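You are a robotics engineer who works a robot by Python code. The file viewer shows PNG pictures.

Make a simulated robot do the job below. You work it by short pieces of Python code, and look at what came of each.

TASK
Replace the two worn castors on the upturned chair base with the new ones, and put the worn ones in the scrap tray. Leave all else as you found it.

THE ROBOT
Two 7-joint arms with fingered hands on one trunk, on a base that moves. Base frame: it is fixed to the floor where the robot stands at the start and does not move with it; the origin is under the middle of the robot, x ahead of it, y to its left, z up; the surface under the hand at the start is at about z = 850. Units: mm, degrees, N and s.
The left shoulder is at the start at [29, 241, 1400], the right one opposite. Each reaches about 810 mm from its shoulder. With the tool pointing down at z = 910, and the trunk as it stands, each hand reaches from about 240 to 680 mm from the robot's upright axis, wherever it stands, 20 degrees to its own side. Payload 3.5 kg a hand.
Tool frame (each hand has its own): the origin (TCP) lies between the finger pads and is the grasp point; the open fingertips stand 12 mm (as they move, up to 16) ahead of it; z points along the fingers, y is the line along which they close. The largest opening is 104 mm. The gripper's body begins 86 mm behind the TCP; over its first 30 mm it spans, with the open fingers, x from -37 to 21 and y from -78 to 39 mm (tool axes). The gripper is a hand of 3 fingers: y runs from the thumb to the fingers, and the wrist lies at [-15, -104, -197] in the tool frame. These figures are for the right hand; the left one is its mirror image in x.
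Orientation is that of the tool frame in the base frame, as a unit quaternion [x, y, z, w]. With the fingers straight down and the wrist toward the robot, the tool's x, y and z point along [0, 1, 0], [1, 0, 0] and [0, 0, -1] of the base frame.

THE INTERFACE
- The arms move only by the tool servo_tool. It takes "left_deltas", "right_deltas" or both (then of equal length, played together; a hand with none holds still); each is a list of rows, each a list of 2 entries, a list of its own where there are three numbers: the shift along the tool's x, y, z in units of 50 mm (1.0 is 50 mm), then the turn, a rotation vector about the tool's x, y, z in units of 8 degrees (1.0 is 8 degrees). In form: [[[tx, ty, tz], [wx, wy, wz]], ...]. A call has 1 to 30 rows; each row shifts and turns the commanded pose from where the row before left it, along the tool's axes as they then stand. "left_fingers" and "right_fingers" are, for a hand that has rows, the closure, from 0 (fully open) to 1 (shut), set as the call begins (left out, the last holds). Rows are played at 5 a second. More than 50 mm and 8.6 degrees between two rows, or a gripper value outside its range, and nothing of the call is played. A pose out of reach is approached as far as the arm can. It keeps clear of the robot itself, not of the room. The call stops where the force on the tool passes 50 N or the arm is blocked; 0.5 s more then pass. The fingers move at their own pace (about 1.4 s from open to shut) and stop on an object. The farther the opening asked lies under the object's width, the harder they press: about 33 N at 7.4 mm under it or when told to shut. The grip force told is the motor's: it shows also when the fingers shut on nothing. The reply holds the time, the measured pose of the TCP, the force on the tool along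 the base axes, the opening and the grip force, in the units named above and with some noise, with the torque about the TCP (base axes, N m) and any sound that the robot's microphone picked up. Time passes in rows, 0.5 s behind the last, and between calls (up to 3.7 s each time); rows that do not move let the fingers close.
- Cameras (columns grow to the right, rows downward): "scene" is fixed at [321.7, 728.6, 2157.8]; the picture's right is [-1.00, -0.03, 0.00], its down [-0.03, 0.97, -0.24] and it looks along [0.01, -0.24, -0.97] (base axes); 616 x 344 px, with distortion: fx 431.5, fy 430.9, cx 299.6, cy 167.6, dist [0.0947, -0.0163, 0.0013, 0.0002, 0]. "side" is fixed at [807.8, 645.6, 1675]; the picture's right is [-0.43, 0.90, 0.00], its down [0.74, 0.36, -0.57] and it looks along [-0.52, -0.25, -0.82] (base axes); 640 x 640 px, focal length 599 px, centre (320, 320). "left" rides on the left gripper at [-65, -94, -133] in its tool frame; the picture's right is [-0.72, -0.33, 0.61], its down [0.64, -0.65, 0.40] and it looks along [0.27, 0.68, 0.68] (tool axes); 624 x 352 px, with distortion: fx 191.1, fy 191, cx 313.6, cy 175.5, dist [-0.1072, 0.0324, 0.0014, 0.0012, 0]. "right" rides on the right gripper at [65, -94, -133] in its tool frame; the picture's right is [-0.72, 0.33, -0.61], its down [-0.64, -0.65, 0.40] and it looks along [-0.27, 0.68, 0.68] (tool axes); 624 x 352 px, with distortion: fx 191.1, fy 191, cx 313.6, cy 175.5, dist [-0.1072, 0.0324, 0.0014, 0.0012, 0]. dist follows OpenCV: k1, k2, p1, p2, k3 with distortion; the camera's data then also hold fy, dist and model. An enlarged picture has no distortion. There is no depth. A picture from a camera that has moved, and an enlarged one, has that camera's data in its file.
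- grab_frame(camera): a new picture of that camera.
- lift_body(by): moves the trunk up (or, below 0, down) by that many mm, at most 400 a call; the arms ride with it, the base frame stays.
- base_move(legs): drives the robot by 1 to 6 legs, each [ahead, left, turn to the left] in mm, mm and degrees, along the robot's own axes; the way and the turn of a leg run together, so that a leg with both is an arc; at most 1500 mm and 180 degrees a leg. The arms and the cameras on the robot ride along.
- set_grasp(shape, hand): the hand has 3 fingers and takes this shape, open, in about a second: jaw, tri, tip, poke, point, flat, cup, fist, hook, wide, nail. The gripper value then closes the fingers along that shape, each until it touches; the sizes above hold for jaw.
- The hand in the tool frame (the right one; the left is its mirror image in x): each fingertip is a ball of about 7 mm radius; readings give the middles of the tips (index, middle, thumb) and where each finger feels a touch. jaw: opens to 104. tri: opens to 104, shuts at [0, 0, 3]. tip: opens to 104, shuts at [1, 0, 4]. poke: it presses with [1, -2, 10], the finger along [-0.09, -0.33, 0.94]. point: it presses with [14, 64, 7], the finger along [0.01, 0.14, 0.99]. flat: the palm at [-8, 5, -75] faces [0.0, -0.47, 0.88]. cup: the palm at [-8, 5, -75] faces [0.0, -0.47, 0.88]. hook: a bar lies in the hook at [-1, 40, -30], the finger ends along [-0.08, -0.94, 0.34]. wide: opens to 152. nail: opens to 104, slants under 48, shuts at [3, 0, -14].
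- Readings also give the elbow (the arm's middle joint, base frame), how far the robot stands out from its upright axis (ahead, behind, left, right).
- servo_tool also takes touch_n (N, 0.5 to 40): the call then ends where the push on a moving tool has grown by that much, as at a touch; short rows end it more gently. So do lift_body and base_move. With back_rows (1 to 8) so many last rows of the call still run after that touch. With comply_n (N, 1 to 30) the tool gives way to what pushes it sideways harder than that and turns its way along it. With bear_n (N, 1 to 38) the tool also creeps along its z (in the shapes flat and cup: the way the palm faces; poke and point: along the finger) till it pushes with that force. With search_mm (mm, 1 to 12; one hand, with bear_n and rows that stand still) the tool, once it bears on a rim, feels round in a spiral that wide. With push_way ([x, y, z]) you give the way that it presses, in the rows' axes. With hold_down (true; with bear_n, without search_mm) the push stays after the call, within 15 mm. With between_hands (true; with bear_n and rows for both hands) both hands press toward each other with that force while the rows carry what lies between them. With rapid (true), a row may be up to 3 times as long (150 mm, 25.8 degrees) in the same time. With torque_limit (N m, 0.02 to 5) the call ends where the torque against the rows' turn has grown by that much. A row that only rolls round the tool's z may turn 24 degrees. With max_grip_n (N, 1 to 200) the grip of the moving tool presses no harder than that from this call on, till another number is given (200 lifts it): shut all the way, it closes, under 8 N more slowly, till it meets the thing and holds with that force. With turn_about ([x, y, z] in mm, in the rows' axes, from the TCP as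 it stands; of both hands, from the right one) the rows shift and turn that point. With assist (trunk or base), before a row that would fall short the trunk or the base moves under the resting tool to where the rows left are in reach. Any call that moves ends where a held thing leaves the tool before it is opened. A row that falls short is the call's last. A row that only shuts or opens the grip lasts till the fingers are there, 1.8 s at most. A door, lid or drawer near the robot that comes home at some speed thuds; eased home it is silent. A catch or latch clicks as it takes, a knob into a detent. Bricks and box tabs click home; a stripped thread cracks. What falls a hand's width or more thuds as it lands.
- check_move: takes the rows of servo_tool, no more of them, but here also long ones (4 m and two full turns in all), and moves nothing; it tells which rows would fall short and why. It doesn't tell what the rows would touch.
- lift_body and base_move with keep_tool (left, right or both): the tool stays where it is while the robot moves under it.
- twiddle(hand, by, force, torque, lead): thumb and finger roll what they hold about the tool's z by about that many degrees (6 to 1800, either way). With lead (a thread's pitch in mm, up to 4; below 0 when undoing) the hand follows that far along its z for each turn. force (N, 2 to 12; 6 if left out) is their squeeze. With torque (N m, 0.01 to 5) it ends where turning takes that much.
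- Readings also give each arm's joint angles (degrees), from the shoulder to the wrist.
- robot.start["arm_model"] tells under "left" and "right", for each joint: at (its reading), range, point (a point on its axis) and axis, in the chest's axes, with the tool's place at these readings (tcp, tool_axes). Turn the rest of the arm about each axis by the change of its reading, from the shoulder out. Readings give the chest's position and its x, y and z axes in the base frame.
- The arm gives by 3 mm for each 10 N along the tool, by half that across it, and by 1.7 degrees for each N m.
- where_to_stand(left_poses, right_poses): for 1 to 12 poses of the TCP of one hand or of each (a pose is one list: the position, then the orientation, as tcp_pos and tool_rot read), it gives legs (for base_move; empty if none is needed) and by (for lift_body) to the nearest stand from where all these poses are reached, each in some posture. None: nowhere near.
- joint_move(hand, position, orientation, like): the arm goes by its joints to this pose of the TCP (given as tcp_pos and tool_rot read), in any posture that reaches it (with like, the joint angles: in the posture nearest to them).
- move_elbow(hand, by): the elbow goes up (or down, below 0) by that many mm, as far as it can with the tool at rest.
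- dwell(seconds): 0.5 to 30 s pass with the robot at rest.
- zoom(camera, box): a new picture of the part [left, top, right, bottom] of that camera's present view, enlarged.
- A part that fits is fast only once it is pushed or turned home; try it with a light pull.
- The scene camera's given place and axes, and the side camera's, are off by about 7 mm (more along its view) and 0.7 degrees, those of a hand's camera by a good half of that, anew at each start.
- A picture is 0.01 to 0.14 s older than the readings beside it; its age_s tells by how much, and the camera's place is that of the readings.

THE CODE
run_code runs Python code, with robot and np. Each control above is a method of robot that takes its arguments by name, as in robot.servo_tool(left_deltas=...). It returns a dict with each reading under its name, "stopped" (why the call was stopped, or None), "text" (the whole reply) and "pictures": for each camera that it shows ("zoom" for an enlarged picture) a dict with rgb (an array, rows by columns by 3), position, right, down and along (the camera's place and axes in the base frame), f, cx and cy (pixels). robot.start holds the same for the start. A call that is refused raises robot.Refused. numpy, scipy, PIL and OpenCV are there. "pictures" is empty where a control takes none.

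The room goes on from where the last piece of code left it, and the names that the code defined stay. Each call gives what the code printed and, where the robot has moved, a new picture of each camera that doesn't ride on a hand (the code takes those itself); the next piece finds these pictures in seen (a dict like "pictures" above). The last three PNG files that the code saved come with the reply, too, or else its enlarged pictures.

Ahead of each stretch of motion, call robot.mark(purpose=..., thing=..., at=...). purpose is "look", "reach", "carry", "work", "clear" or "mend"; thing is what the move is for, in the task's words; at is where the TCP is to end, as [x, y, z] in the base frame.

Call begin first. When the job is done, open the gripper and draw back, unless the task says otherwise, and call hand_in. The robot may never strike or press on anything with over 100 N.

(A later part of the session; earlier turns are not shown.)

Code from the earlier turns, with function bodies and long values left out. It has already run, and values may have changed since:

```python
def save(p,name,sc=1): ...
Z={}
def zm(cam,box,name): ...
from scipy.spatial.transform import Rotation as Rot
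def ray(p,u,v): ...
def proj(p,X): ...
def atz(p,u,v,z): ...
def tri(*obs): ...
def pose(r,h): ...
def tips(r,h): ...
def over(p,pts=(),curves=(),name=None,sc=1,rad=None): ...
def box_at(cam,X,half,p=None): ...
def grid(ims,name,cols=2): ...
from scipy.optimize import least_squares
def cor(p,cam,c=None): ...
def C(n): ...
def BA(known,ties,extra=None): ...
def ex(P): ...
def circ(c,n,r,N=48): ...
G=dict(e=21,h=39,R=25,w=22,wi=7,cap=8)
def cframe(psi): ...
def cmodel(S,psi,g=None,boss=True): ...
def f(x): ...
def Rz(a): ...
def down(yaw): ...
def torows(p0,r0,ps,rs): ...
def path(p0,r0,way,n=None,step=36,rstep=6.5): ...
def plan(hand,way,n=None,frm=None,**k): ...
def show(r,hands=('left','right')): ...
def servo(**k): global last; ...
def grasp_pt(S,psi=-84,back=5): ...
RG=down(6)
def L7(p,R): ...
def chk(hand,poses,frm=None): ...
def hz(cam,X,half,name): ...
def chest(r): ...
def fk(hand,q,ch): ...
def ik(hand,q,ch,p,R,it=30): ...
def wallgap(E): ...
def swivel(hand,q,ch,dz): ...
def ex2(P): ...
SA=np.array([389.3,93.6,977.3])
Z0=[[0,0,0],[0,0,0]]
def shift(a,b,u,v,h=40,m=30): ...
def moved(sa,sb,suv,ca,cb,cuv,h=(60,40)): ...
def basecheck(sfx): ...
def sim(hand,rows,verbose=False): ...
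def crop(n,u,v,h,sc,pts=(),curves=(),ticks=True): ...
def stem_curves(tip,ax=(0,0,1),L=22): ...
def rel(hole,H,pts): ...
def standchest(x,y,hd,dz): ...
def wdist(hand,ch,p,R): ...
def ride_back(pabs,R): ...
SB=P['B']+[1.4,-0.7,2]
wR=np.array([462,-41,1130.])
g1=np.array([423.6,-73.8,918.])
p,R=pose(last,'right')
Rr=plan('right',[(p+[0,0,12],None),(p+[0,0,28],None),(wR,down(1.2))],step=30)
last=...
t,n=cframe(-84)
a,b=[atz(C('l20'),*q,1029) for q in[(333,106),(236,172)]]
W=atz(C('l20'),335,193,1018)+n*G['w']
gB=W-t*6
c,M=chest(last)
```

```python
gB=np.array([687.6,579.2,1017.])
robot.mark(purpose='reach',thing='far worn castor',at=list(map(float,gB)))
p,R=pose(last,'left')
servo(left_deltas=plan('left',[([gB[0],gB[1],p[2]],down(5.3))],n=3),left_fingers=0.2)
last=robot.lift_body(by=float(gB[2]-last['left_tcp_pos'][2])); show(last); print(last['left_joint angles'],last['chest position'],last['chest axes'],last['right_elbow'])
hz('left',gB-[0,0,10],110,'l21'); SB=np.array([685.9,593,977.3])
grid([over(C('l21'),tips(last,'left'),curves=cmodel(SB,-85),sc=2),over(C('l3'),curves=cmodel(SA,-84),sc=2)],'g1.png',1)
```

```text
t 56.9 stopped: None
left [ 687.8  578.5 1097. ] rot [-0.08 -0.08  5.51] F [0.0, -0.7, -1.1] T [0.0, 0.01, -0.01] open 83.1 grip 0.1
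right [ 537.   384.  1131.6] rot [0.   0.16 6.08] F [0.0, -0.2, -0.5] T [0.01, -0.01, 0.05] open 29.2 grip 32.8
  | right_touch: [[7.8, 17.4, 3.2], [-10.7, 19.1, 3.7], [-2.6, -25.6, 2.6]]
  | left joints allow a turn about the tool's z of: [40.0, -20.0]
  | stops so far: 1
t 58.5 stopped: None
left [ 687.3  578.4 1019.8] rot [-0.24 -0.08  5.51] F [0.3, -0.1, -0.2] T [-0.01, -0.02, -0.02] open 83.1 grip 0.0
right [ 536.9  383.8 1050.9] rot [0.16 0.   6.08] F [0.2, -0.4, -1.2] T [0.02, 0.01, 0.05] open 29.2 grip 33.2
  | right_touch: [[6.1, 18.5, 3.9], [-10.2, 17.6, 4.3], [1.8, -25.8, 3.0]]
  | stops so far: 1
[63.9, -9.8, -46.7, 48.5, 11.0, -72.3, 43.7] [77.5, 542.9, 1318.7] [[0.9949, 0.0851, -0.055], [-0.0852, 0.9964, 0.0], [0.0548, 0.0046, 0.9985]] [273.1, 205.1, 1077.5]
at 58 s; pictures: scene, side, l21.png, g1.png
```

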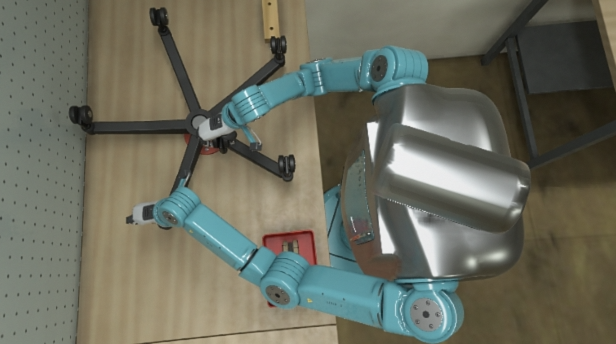

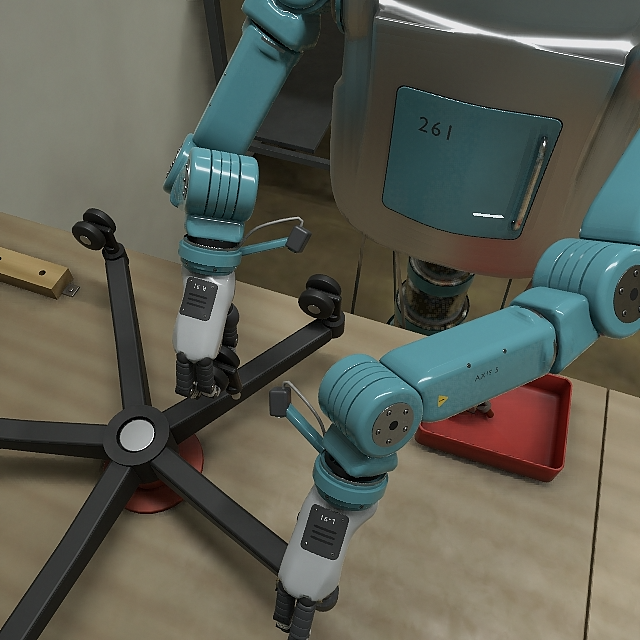

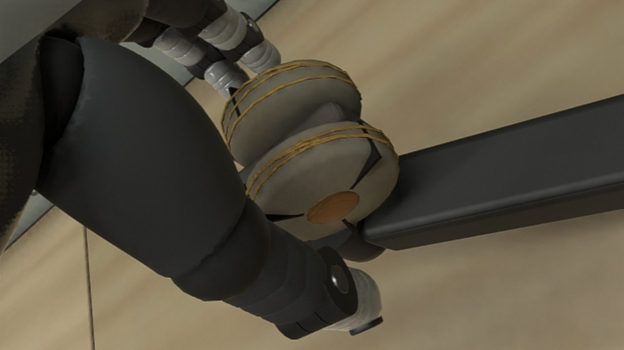

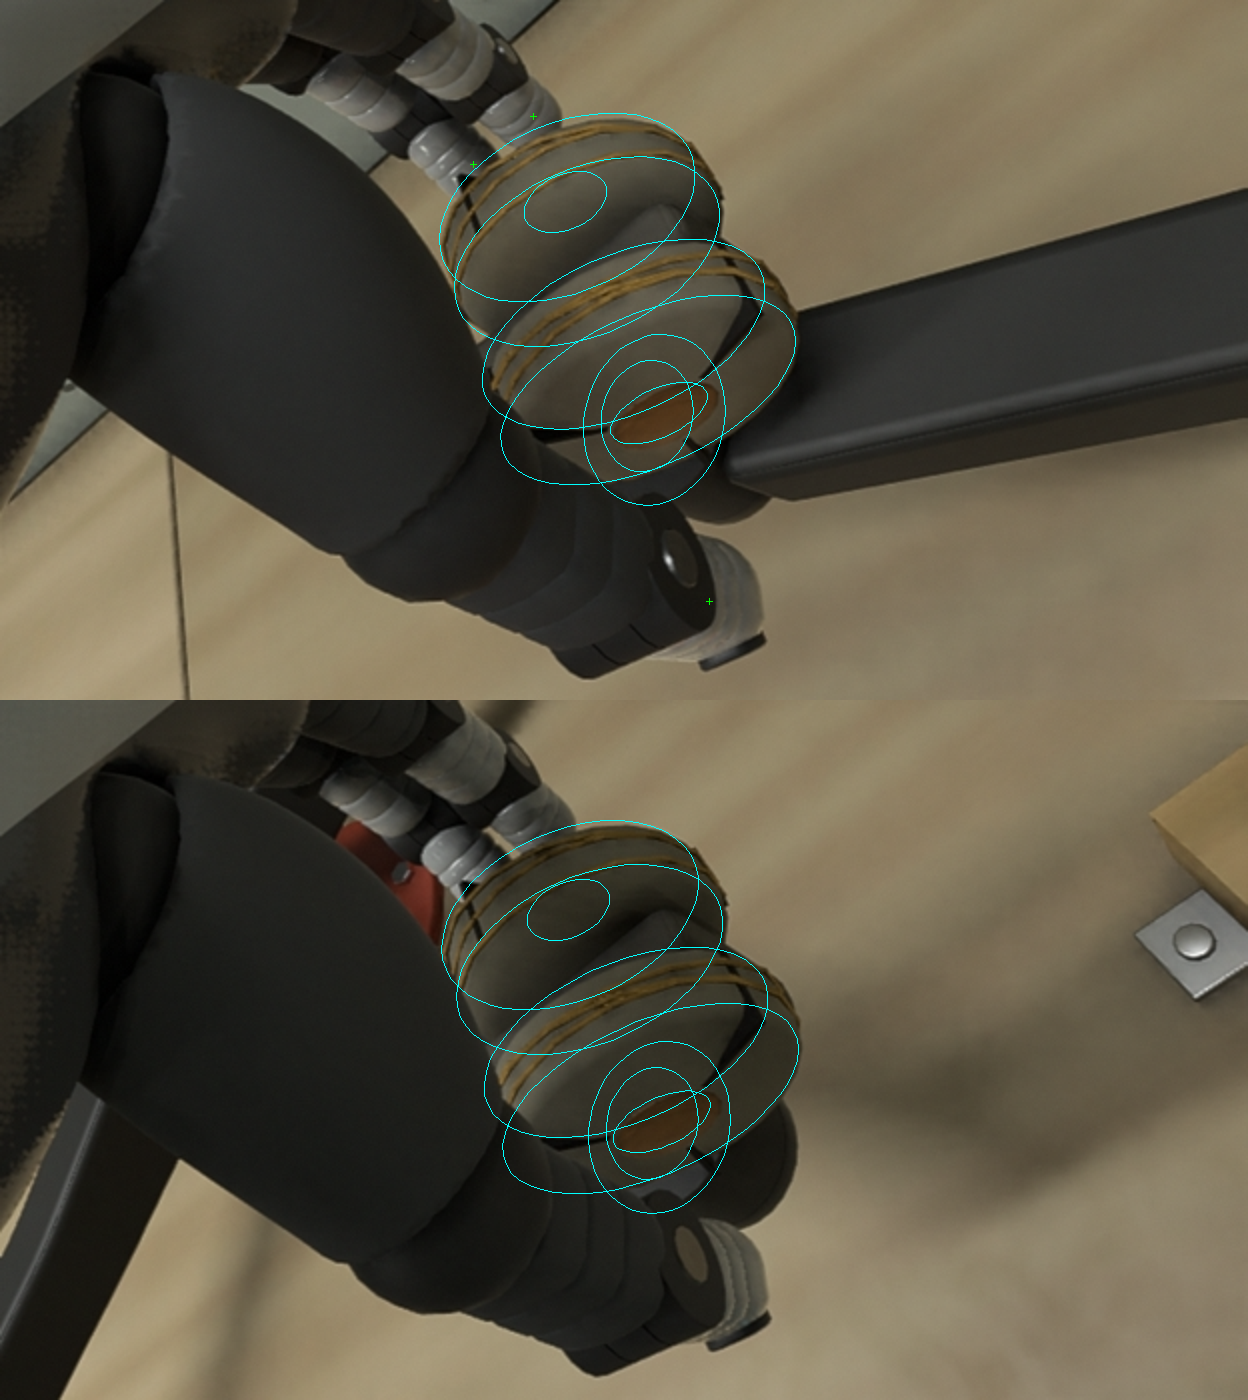

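```python
servo(left_deltas=[[[0,0,2/50],[0,0,0]]]+[Z0]*14,left_fingers=1.0); print(last['left_fingertips'])
bx=box_at('left',gB-[0,0,10],110,cor(Z['l21_full'],'left')); zm('left',bx,'l22')
if not last['stopped'] and 26<last['left_opening']<34:
    robot.mark(purpose='work',thing='far worn castor',at=list(map(float,gB+[0,0,40])))
    servo(left_deltas=[[[0,0,-2.5/50],[0,0,0]]]*8,touch_n=35); print(last['left_fingertips'])
    zm('left',bx,'l23'); zm('side',[255,520,365,630],'sB6')
    print('in hand',shift('l22','l23',330,140,h=40))
    grid([over(C('l22')),over(C('l23')),over(C('sB6'))],'g1.png',2)
```

```text
t 61.6 stopped: None
left [ 687.4  577.8 1016.3] rot [-0.24  0.08  5.43] F [0.8, -1.1, 0.3] T [0.03, -0.02, -0.03] open 32.4 grip 32.9
right [ 537.4  382.1 1049.8] rot [0.   0.16 6.08] F [-1.3, -0.4, -1.0] T [-0.01, 0.01, 0.01] open 29.6 grip 33.0
  | left_mean force: [0.43, -0.2, -0.06]
  | left_touch: [[-5.3, 20.1, 3.4], [11.4, 20.4, 3.9], [0.3, -23.6, 3.1]]
  | right_mean force: [0.04, 0.05, -1.17]
  | right_touch: [[5.6, 18.0, 4.5], [-10.5, 18.0, 3.1], [-0.3, -26.1, 2.9]]
  | left joints allow a turn about the tool's z of: [60.0, -20.0]
  | stops so far: 1
[[-4.6, 23.4, 3.9], [10.7, 25.3, 3.8], [0.1, -28.1, 3.4]]
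t 63.8 stopped: None
left [ 686.1  580.2 1037.3] rot [-0.08 -0.08  5.51] F [-0.2, -0.2, -1.0] T [0.04, -0.01, 0.04] open 30.7 grip 33.4
right [ 537.   382.6 1050.1] rot [0.   0.   6.08] F [-0.1, 0.0, -1.9] T [-0.02, -0.02, -0.02] open 29.6 grip 33.3
  | left_touch: [[-5.2, 20.4, 4.0], [9.6, 19.8, 4.3], [0.0, -25.7, 2.4]]
  | right_touch: [[6.1, 18.6, 3.8], [-11.3, 18.0, 4.3], [0.4, -25.8, 3.2]]
  | left joints allow a turn about the tool's z of: [60.0, -30.0]
  | heard: pop
  | stops so far: 1
[[-4.6, 23.4, 3.9], [11.6, 23.4, 3.9], [0.0, -29.0, 3.6]]
in hand (array([3.05, 0.57], dtype=float32), 0.9082802534103394)
at 64 s; pictures: scene, side, l23.png, sB6.png, g1.png
```

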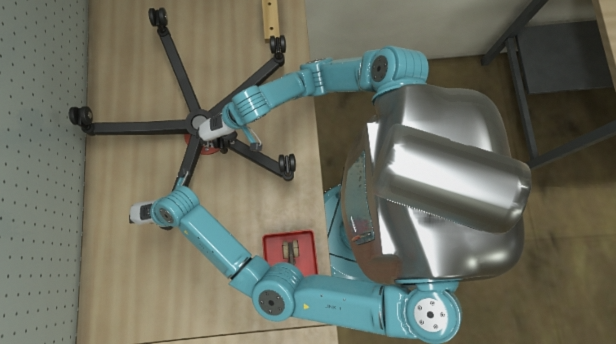

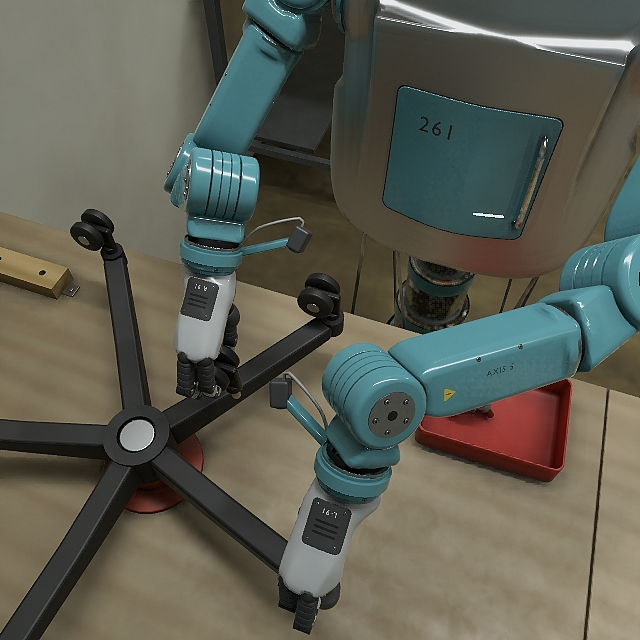

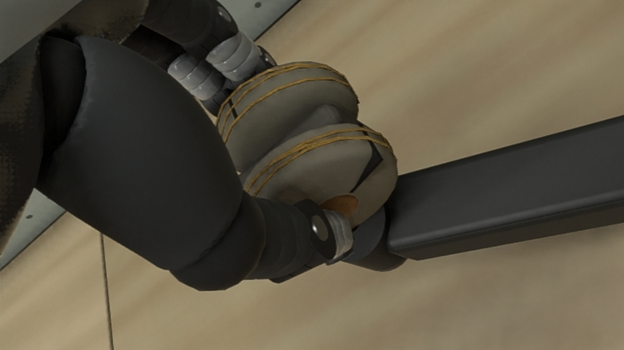

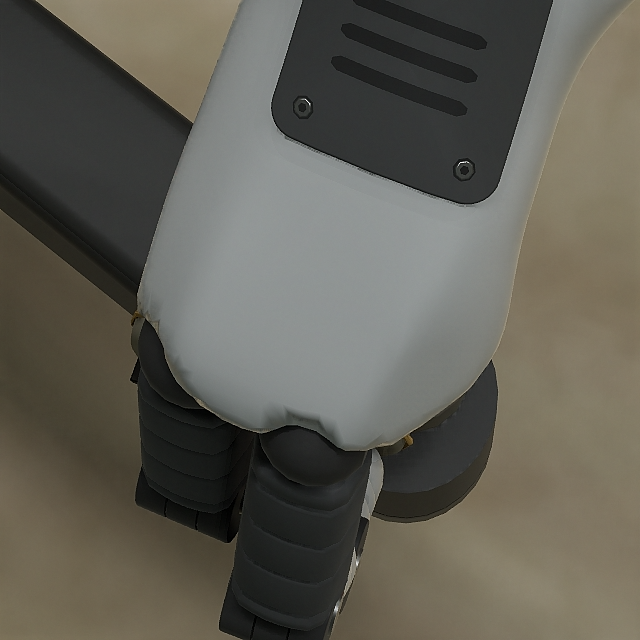

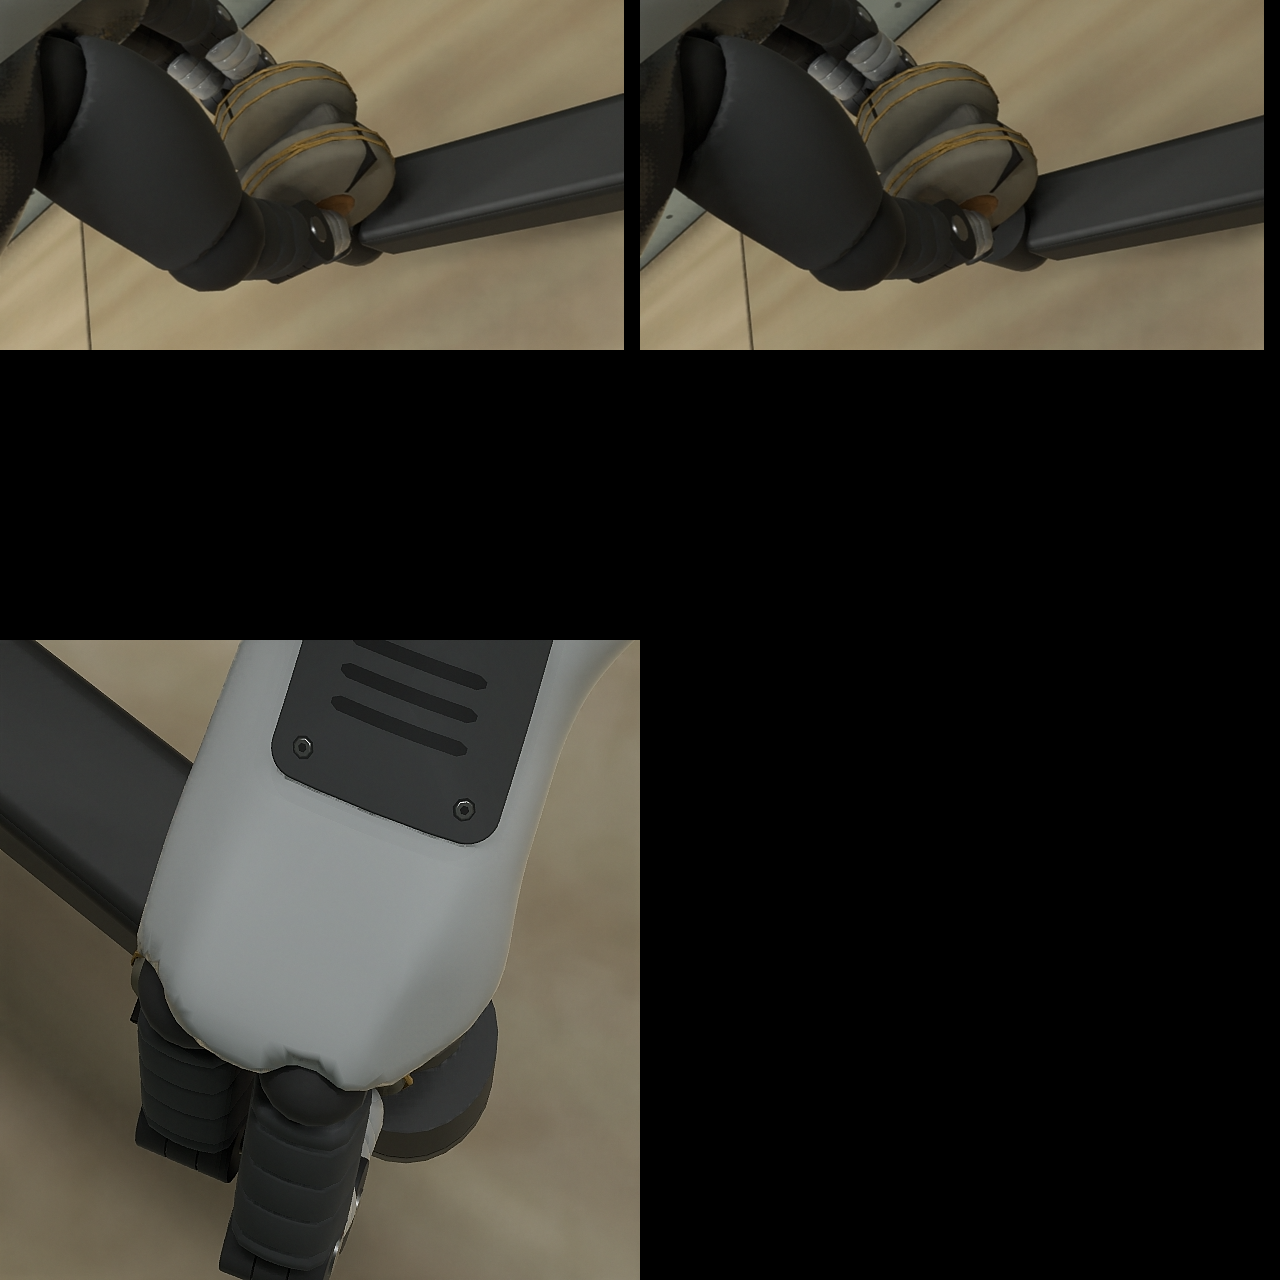

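```python
pl,Rl=pose(last,'left'); pr,Rr0=pose(last,'right')
HB=np.array([684.3,594.3,980.]); hovB=HB+t*11+[0,0,76]
def trayplan(pos,yaw,tilt,n=None):
    RT=down(yaw)*Rot.from_euler('y',tilt,degrees=True); pos=np.array(pos,float)
    return plan('left',[(pl+[0,0,16],Rl),(pl+[-25,40,30],None),([500,pos[1]-10,1030],None),(pos+[15,0,65],RT),(pos+[0,0,14],RT)],step=42,n=n),RT
for pos,yaw,tilt in [((345,738,896),6,38),((345,742,902),6,25),((345,748,908),6,12),((340,765,915),6,0),((335,752,896),-84,35),((330,745,900),-30,28),((340,742,900),-10,30)]:
    Lr,RT=trayplan(pos,yaw,tilt); print(pos,yaw,tilt,len(Lr),robot.check_move(left_deltas=Lr)['text'].split('\n')[0])
```

```text
(345, 738, 896) 6 38 16 every row is in reach
(345, 742, 902) 6 25 16 every row is in reach
(345, 748, 908) 6 12 16 every row is in reach
(340, 765, 915) 6 0 17 left hand would fall short: row 13, 14 (row 13: joint 4 at its end (1 is at the shoulder); short by 6.0 mm and 0.0 degrees; another posture of the arm reaches the last pose; with assist the robot looks for a place from which the rows are in reach)
(335, 752, 896) -84 35 20 every row is in reach
(330, 745, 900) -30 28 17 left hand would fall short: row 13 (row 13: joint 4 at its end (1 is at the shoulder); short by 17.0 mm and 2.0 degrees; another posture of the arm reaches the last pose; with assist the robot looks for a place from which the rows are in reach)
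(340, 742, 900) -10 30 16 every row is in reach
at 64 s; pictures: scene, side
```

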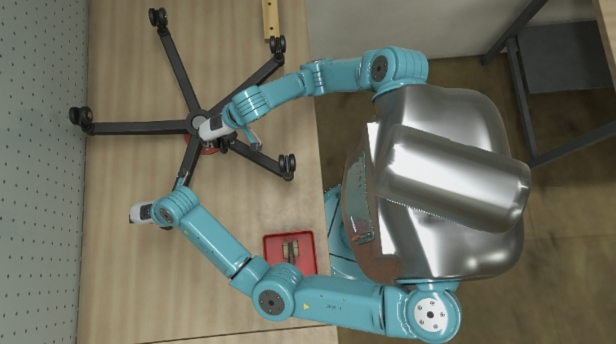

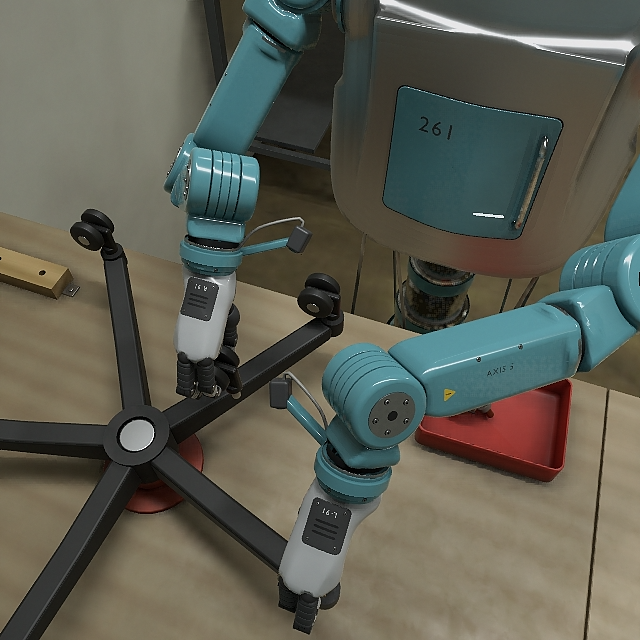

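```python
pT2=np.array([342,742,898.])
Lr,RT2=trayplan(pT2,18,35,n=19)
hovB=np.array([685.6,583.0,1057])
Rr=[Z0]*6+plan('right',[([640,520,1066],None),(hovB,RG)],n=13)
c=robot.check_move(left_deltas=Lr,right_deltas=Rr)['text']; print(c)
print(np.c_[sim('left',Lr)[:,:6],sim('right',Rr)[:,:6]].round())
if c.startswith('every row'):
    robot.mark(purpose='carry',thing='worn castor to the scrap tray (left hand), new castor to the empty socket (right hand)',at=list(map(float,pT2)))
    servo(left_deltas=Lr,right_deltas=Rr)
    print(last['left_joint angles'],last['right_joint angles'])
    zm('side',[255,520,365,630],'s24'); zm('scene',[115,185,215,241],'c24'); hz('right',HB+[0,0,20],52,'r24'); hz('side',pT2,90,'s24t')
    grid([over(C('s24')),over(C('s24t')),over(C('c24')),over(C('r24'))],'g1.png',2)
```

```text
every row is in reach
left fingertips at the last pose, as now bent (base frame): [[367.0, 748.0, 906.0], [363.0, 761.0, 915.0], [316.0, 736.0, 910.0]]
right fingertips at the last pose, as now bent (base frame): [[706.0, 592.0, 1054.0], [708.0, 575.0, 1054.0], [654.0, 580.0, 1055.0]]
[[ 686.  580. 1046.  364.  761. 1222.  537.  383. 1050.  273.  204. 1078.]
 [ 684.  583. 1058.  365.  763. 1227.  537.  383. 1050.  273.  204. 1078.]
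 [ 668.  611. 1067.  364.  793. 1220.  537.  383. 1050.  273.  204. 1078.]
 [ 649.  633. 1067.  360.  816. 1213.  537.  383. 1050.  273.  204. 1078.]
 [ 629.  654. 1064.  354.  837. 1205.  537.  383. 1050.  273.  204. 1078.]
 [ 606.  675. 1060.  347.  857. 1198.  537.  383. 1050.  273.  204. 1078.]
 [ 582.  694. 1054.  338.  875. 1191.  541.  388. 1052.  277.  208. 1079.]
 [ 557.  711. 1047.  329.  890. 1184.  550.  400. 1055.  288.  219. 1082.]
 [ 531.  724. 1039.  320.  902. 1178.  565.  419. 1059.  303.  236. 1087.]
 [ 506.  731. 1032.  313.  907. 1171.  579.  438. 1062.  316.  253. 1094.]
 [ 479.  734. 1024.  307.  909. 1163.  593.  457. 1064.  327.  270. 1101.]
 [ 449.  737. 1014.  301.  909. 1153.  608.  476. 1065.  338.  287. 1109.]
 [ 418.  739. 1003.  293.  907. 1142.  622.  496. 1066.  347.  304. 1118.]
 [ 390.  741.  990.  285.  903. 1130.  636.  515. 1066.  355.  321. 1129.]
 [ 367.  742.  975.  277.  897. 1119.  651.  534. 1065.  363.  338. 1141.]
 [ 353.  742.  956.  270.  893. 1109.  665.  554. 1063.  369.  356. 1154.]
 [ 346.  742.  934.  261.  893. 1101.  676.  570. 1060.  373.  371. 1166.]
 [ 343.  742.  918.  256.  893. 1097.  683.  579. 1058.  375.  381. 1175.]
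 [ 342.  742.  912.  254.  893. 1095.  686.  583. 1057.  376.  385. 1178.]]
t 68.1 stopped: None
left [343.1 743.7 910.7] rot [34.62  5.37 17.1 ] F [-0.5, 0.1, -1.6] T [0.0, 0.0, 0.01] open 30.7 grip 33.0
right [ 684.7  583.2 1057.1] rot [0.   0.16 6.08] F [0.3, 0.0, -0.4] T [0.0, -0.01, -0.01] open 29.6 grip 33.3
  | left_touch: [[-5.4, 19.7, 3.6], [10.1, 19.8, 4.3], [-0.1, -24.2, 3.2]]
  | right_touch: [[6.0, 18.0, 3.2], [-10.5, 17.9, 4.2], [1.8, -26.7, 2.3]]
  | left joints allow a turn about the tool's z of: [270.0, -50.0]
  | right joints allow a turn about the tool's z of: [40.0, -60.0]
  | stops so far: 1
[76.8, 11.5, -127.3, 117.3, 45.5, -112.9, 120.6] [65.6, -2.3, -48.6, 59.9, 18.3, -79.0, 41.9]
at 68 s; pictures: scene, side, r24.png, s24t.png, g1.png
```

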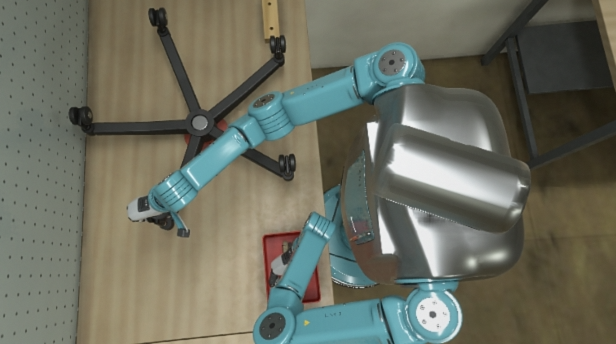

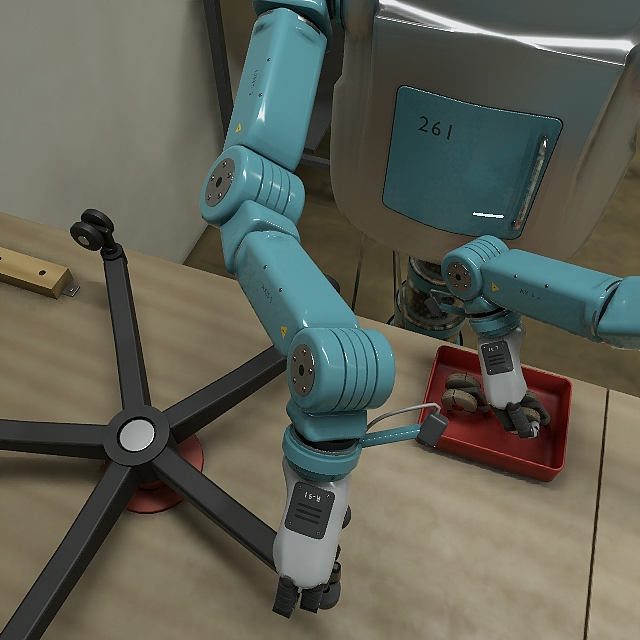

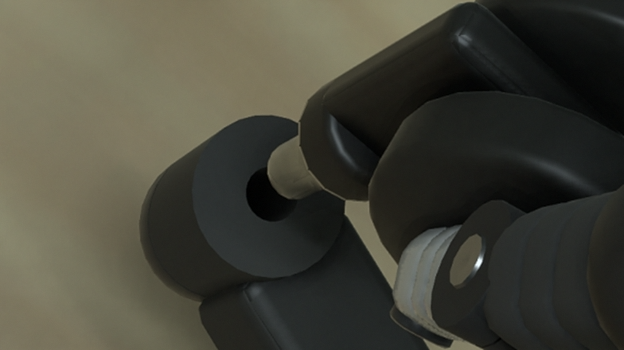

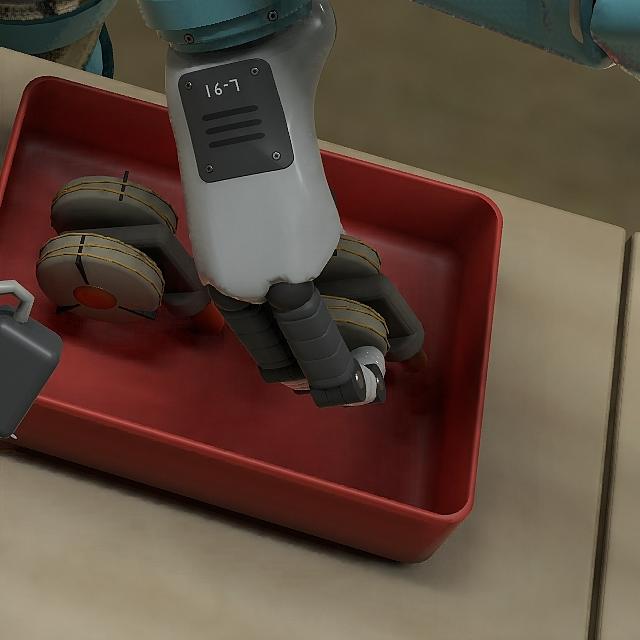

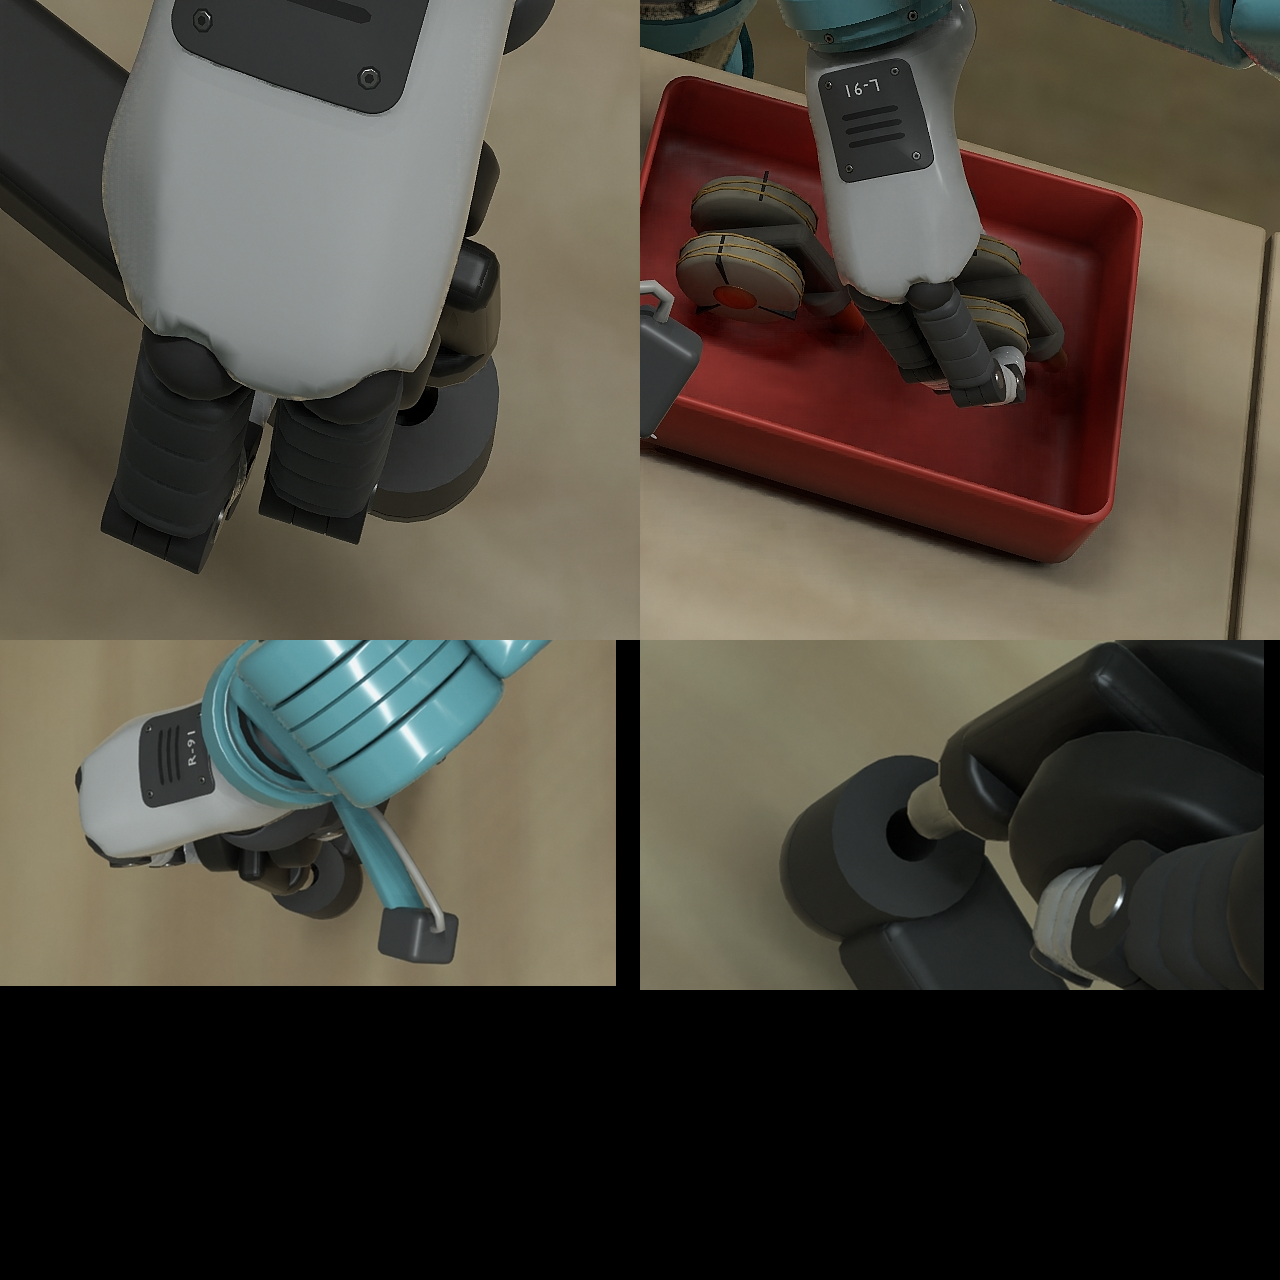

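```python
p,R=pose(last,'left')
robot.mark(purpose='carry',thing='worn castor into the scrap tray',at=list(map(float,pT2)))
servo(left_deltas=torows(p,R,[p-[0,0,3.5*k] for k in range(1,6)],[R]*5),touch_n=2.0)
p,R=pose(last,'left'); Lend=np.array([430,790,1020.])
Lr=[Z0]*4+plan('left',[(p+[3,-3,28],None),(p+[25,5,70],None),(Lend,down(8)*Rot.from_euler('y',12,degrees=True))],step=30)
c=robot.check_move(left_deltas=Lr)['text']; print(c); print(sim('left',Lr)[-1])
if c.startswith('every row') and p[2]<905:
    robot.mark(purpose='clear',thing='worn castor in the scrap tray',at=list(map(float,Lend)))
    servo(left_deltas=Lr,left_fingers=0.35)
    zm('side',[255,520,365,630],'s25'); zm('scene',[115,185,215,241],'c25'); hz('right',HB+[0,0,20],52,'r25'); hz('left',HB+[0,0,25],52,'l25'); zm('side',[400,330,590,520],'s25t')
    u,v=proj(C('r25'),HB+[0,0,20])[0]
    grid([crop('s25',430,380,100,3),crop('c25',295,235,60,5),crop('r25',u,v,100,3),over(C('l25')),over(C('s25t'))],'g1.png',3)
```

```text
t 69.9 stopped: stopped in row 5 (left hand): the force on the tool changed by as much as was asked; the commanded pose now lies on the row's line, as far along as the tool got
left [345.3 742.6 895.3] rot [34.54  5.45 17.1 ] F [-0.5, 0.0, 0.1] T [-0.02, 0.01, 0.01] open 30.7 grip 32.2
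right [ 684.4  583.2 1056.7] rot [0.   0.16 6.08] F [-0.2, -0.5, -0.5] T [-0.01, 0.0, -0.01] open 29.6 grip 32.6
  | left_touch: [[-5.3, 19.3, 4.6], [10.9, 20.4, 4.1], [0.3, -25.3, 2.9]]
  | right_touch: [[5.8, 18.4, 3.6], [-11.2, 17.7, 4.2], [0.4, -26.1, 2.6]]
  | left joints allow a turn about the tool's z of: [270.0, -60.0]
  | stops so far: 1
  | stopped in row 5 (left hand): the force on the tool changed by as much as was asked; the commanded pose now lies on the row's line, as far along as the tool got
every row is in reach
left fingertips at the last pose, as now bent (base frame): [[453.0, 789.0, 1016.0], [451.0, 804.0, 1019.0], [400.0, 786.0, 1018.0]]
[ 430.    790.   1020.    291.43  999.21 1336.53 1302.16]
t 74.0 stopped: None
left [ 428.8  789.  1020.7] rot [12.6   1.06  7.96] F [0.1, 0.3, -0.9] T [0.05, -0.01, -0.01] open 69.4 grip 0.1
right [ 685.   583.4 1055.5] rot [0.   0.16 6.08] F [0.2, 0.5, -0.7] T [0.0, 0.01, 0.04] open 29.6 grip 33.1
  | right_touch: [[5.7, 18.3, 3.6], [-10.8, 17.9, 4.8], [0.9, -25.7, 3.5]]
  | left joints allow a turn about the tool's z of: [60.0, -80.0]
  | stops so far: 1
at 74 s; pictures: scene, side, l25.png, s25t.png, g1.png
```

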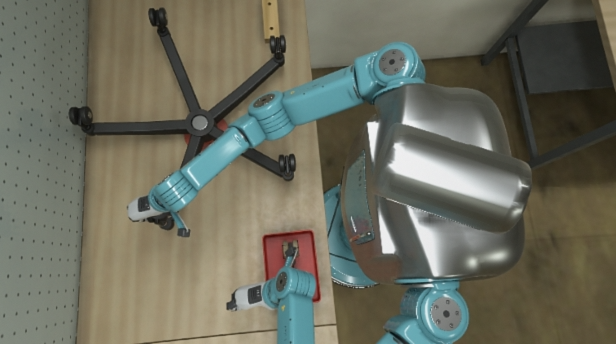

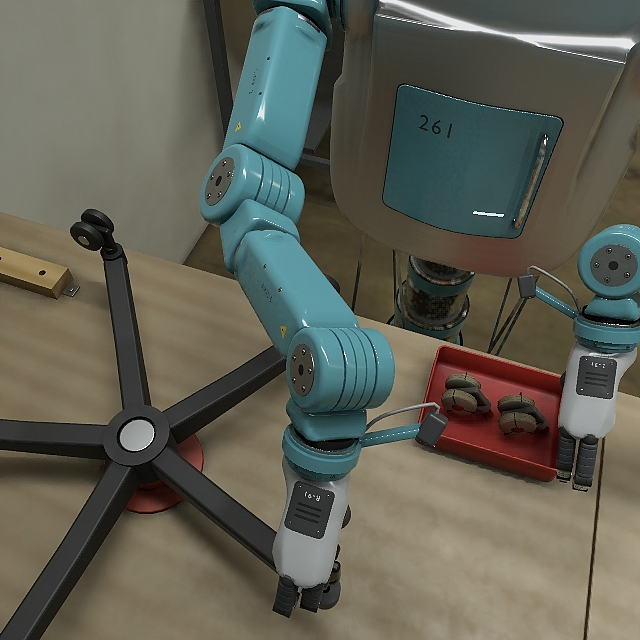

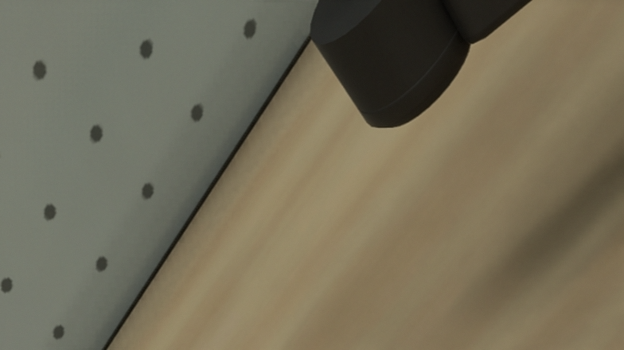

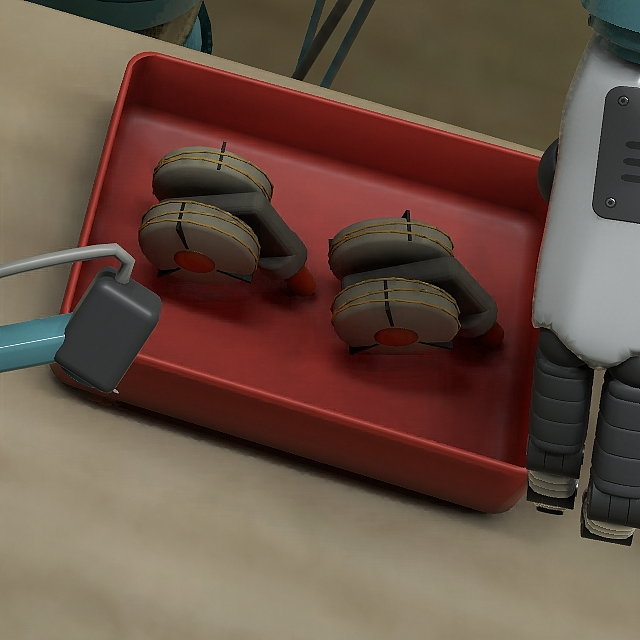

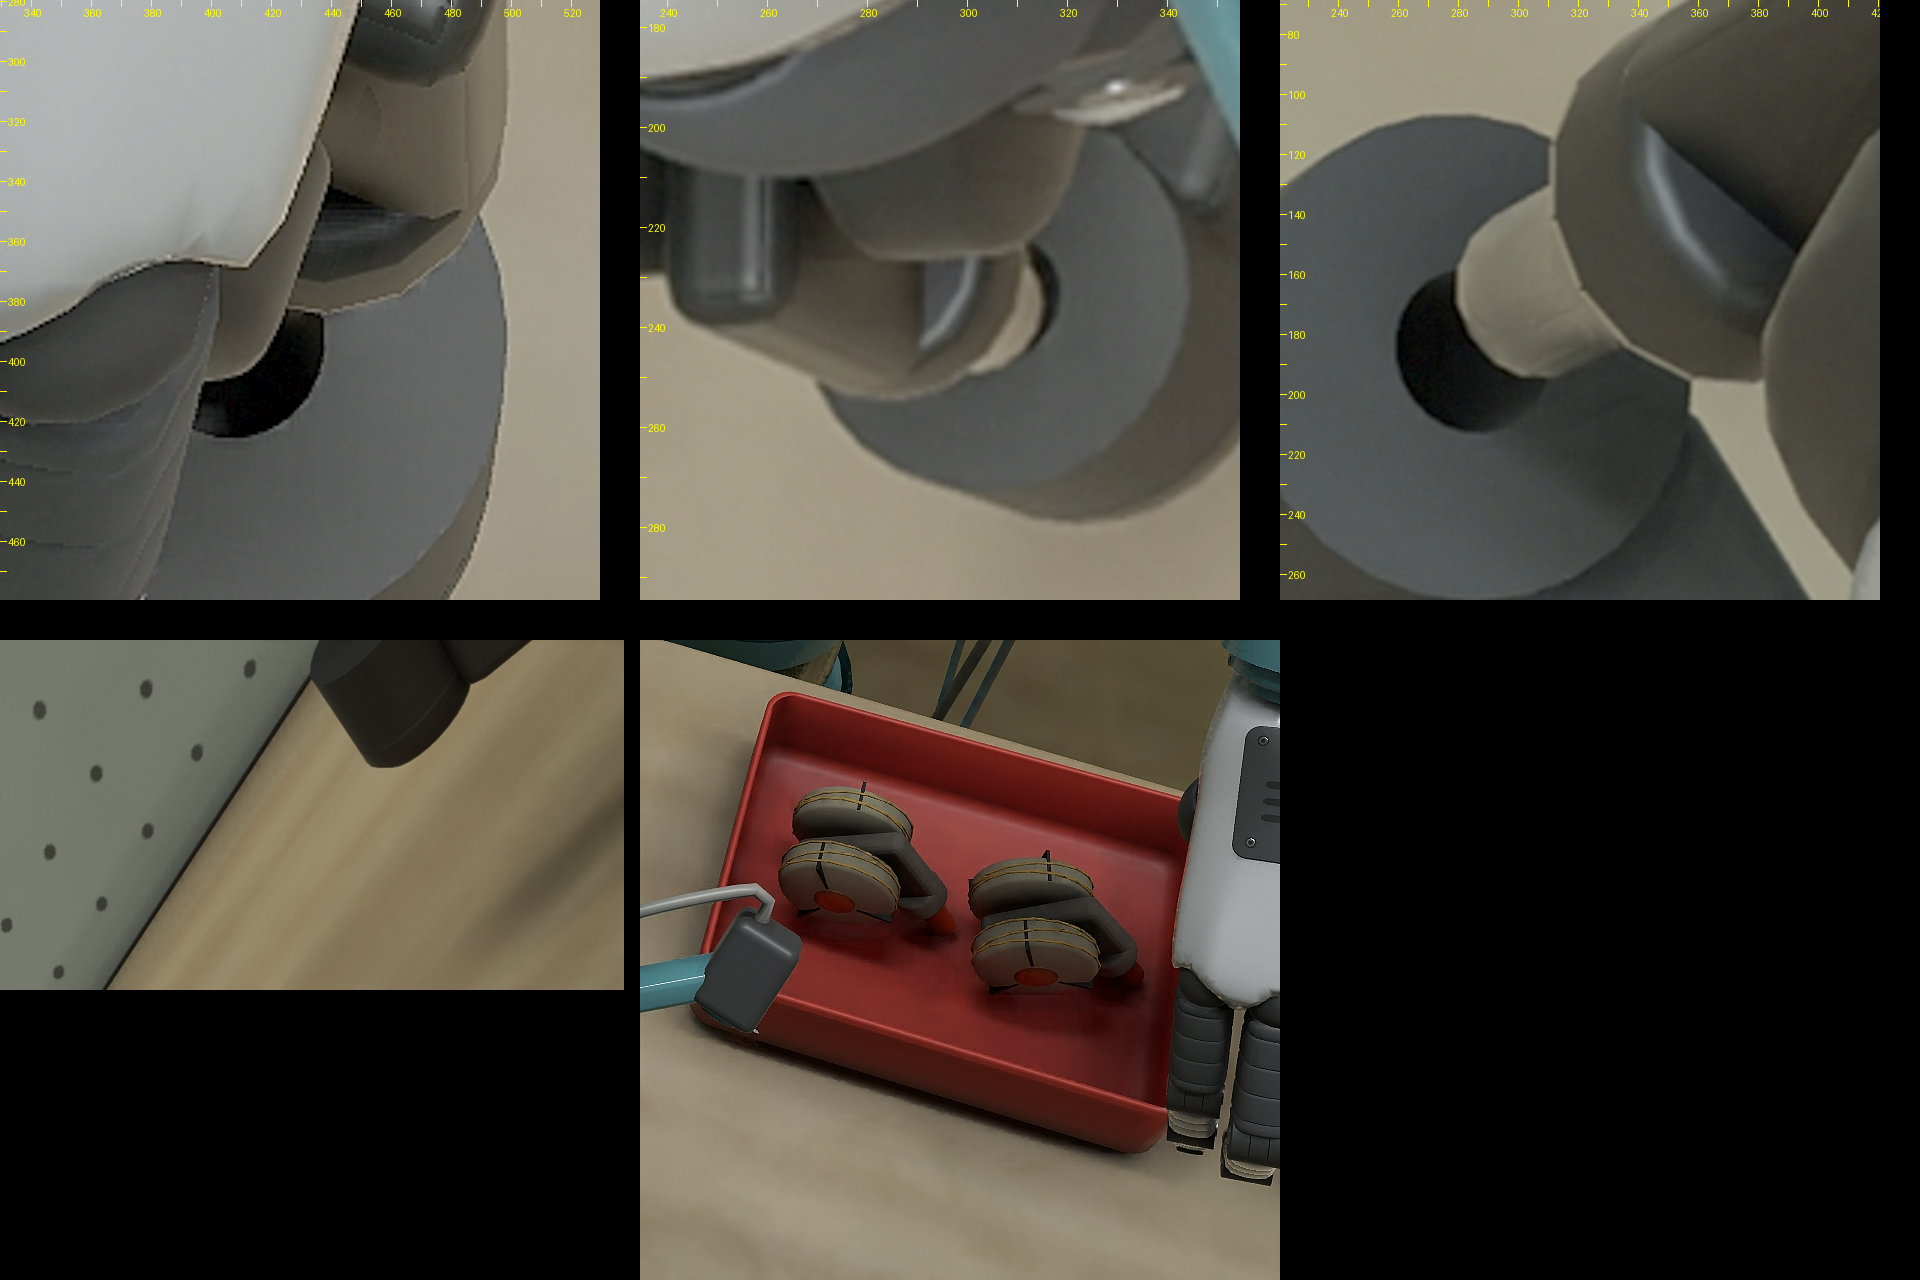

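```python
def cp(n,u,v,h,sc,x0,pts): return [((x-x0)/sc+int(u-h)-.5,y/sc+int(v-h)-.5) for x,y in pts]
u,v=proj(C('r25'),HB+[0,0,20])[0]
E={'s25':dict(hole=cp('s25',430,380,100,3,0,[(324,340),(315,385),(285,420),(235,438),(200,432)]),boss=cp('s25',430,380,100,3,0,[(507,350),(497,270),(490,450),(450,530),(400,580)]),col=cp('s25',430,380,100,3,0,[(325,313),(400,297),(465,250)])),
'c25':dict(hole=cp('c25',295,235,60,5,640,[(1060,295),(1052,262),(1052,325),(1035,245)]),boss=cp('c25',295,235,60,5,640,[(1190,290),(1165,195),(1160,395),(1090,465),(1010,488),(850,425)]),tip=cp('c25',295,235,60,5,640,[(1044,305),(1036,342),(1010,367)]),col=cp('c25',295,235,60,5,640,[(1025,280),(1015,325),(985,362),(940,390)])),
'r25':dict(hole=cp('r25',u,v,100,3,1280,[(1396,345),(1412,293),(1450,269),(1415,402),(1478,433),(1520,420)]),boss=cp('r25',u,v,100,3,1280,[(1465,114),(1350,140),(1285,188),(1690,400),(1630,535),(1480,600),(1330,540)]),tip=cp('r25',u,v,100,3,1280,[(1455,290),(1468,240),(1495,213),(1472,345),(1505,370),(1535,378)]),col=cp('r25',u,v,100,3,1280,[(1551,150),(1555,225),(1580,290),(1625,347),(1690,378),(1750,382)]))}
def dcurve(p,cur,pts,off):
    uv=proj(p,cur)+off; a=uv[:-1]; d=uv[1:]-a; c=uv[:-1].mean(0); out=[]
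    for q in pts:
        q=np.array(q); s=np.clip(((q-a)*d).sum(1)/(d*d).sum(1),0,1); f_=a+s[:,None]*d; k=np.argmin(((f_-q)**2).sum(1))
        out.append(np.linalg.norm(f_[k]-q)*np.sign(np.linalg.norm(q-c)-np.linalg.norm(f_[k]-c)))
    return out
HB=tri((C('s25'),408.7,396),(C('c25'),306.5,235),(C('r25'),285,185))[0]; print(HB)
def curves(x):
    tip=HB+x[:3]; ax=np.array([x[3],x[4],1]); ax/=np.linalg.norm(ax)
    return dict(hole=circ(HB,[0,0,1],x[11]),boss=circ(HB,[0,0,1],x[12]),tip=circ(tip,ax,5.4),col=circ(tip+ax*x[14],ax,x[13]))
def f(x):
    cs=curves(x); r=[]
    for i,nm in enumerate(E):
        for k,pts in E[nm].items(): r+=dcurve(C(nm),cs[k],pts,x[5+2*i:7+2*i])
    return r+[(x[11]-5.7)/.2,(x[12]-16.8)/.3,(x[13]-10.8)/.3,(x[14]-22.5)/.4]
s=least_squares(f,[0,0,17,0,0]+[0]*6+[5.7,16.8,10.8,22.5],loss='soft_l1',x_scale=[1,1,1,.05,.05]+[3]*6+[.3]*4); x=s.x
cov=np.linalg.inv(s.jac.T@s.jac); print(x,'sd',np.sqrt(np.diag(cov))[:5],'rms',np.std(s.fun),'lean deg',np.degrees(x[3:5]))
p,R=pose(last,'right'); print('tip in tool',R.inv().apply(HB+x[:3]-p))
ims=[]
for i,(nm,a) in enumerate([('s25',(430,380,100,3)),('c25',(295,235,60,5)),('r25',(u,v,100,3))]):
    Z[nm+'o']=dict(Z[nm]); Z[nm+'o']['cx']+=x[5+2*i]; Z[nm+'o']['cy']+=x[6+2*i]; ims.append(crop(nm+'o',*a,curves=list(curves(x).values())))
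grid(ims,'g1.png',3)
```

```text
[682.99 595.19 984.74]
[-5.39  3.42 22.01  0.   -0.02 -0.99  0.98  4.64 -0.64  5.47 -5.59  5.53
 16.58 10.68 22.53] sd [0.36 0.18 0.71 0.01 0.01] rms 0.6069194946002513 lean deg [ 0.17 -1.35]
tip in tool [15.9  -5.6  48.77]
at 74 s; pictures: g1.png
```

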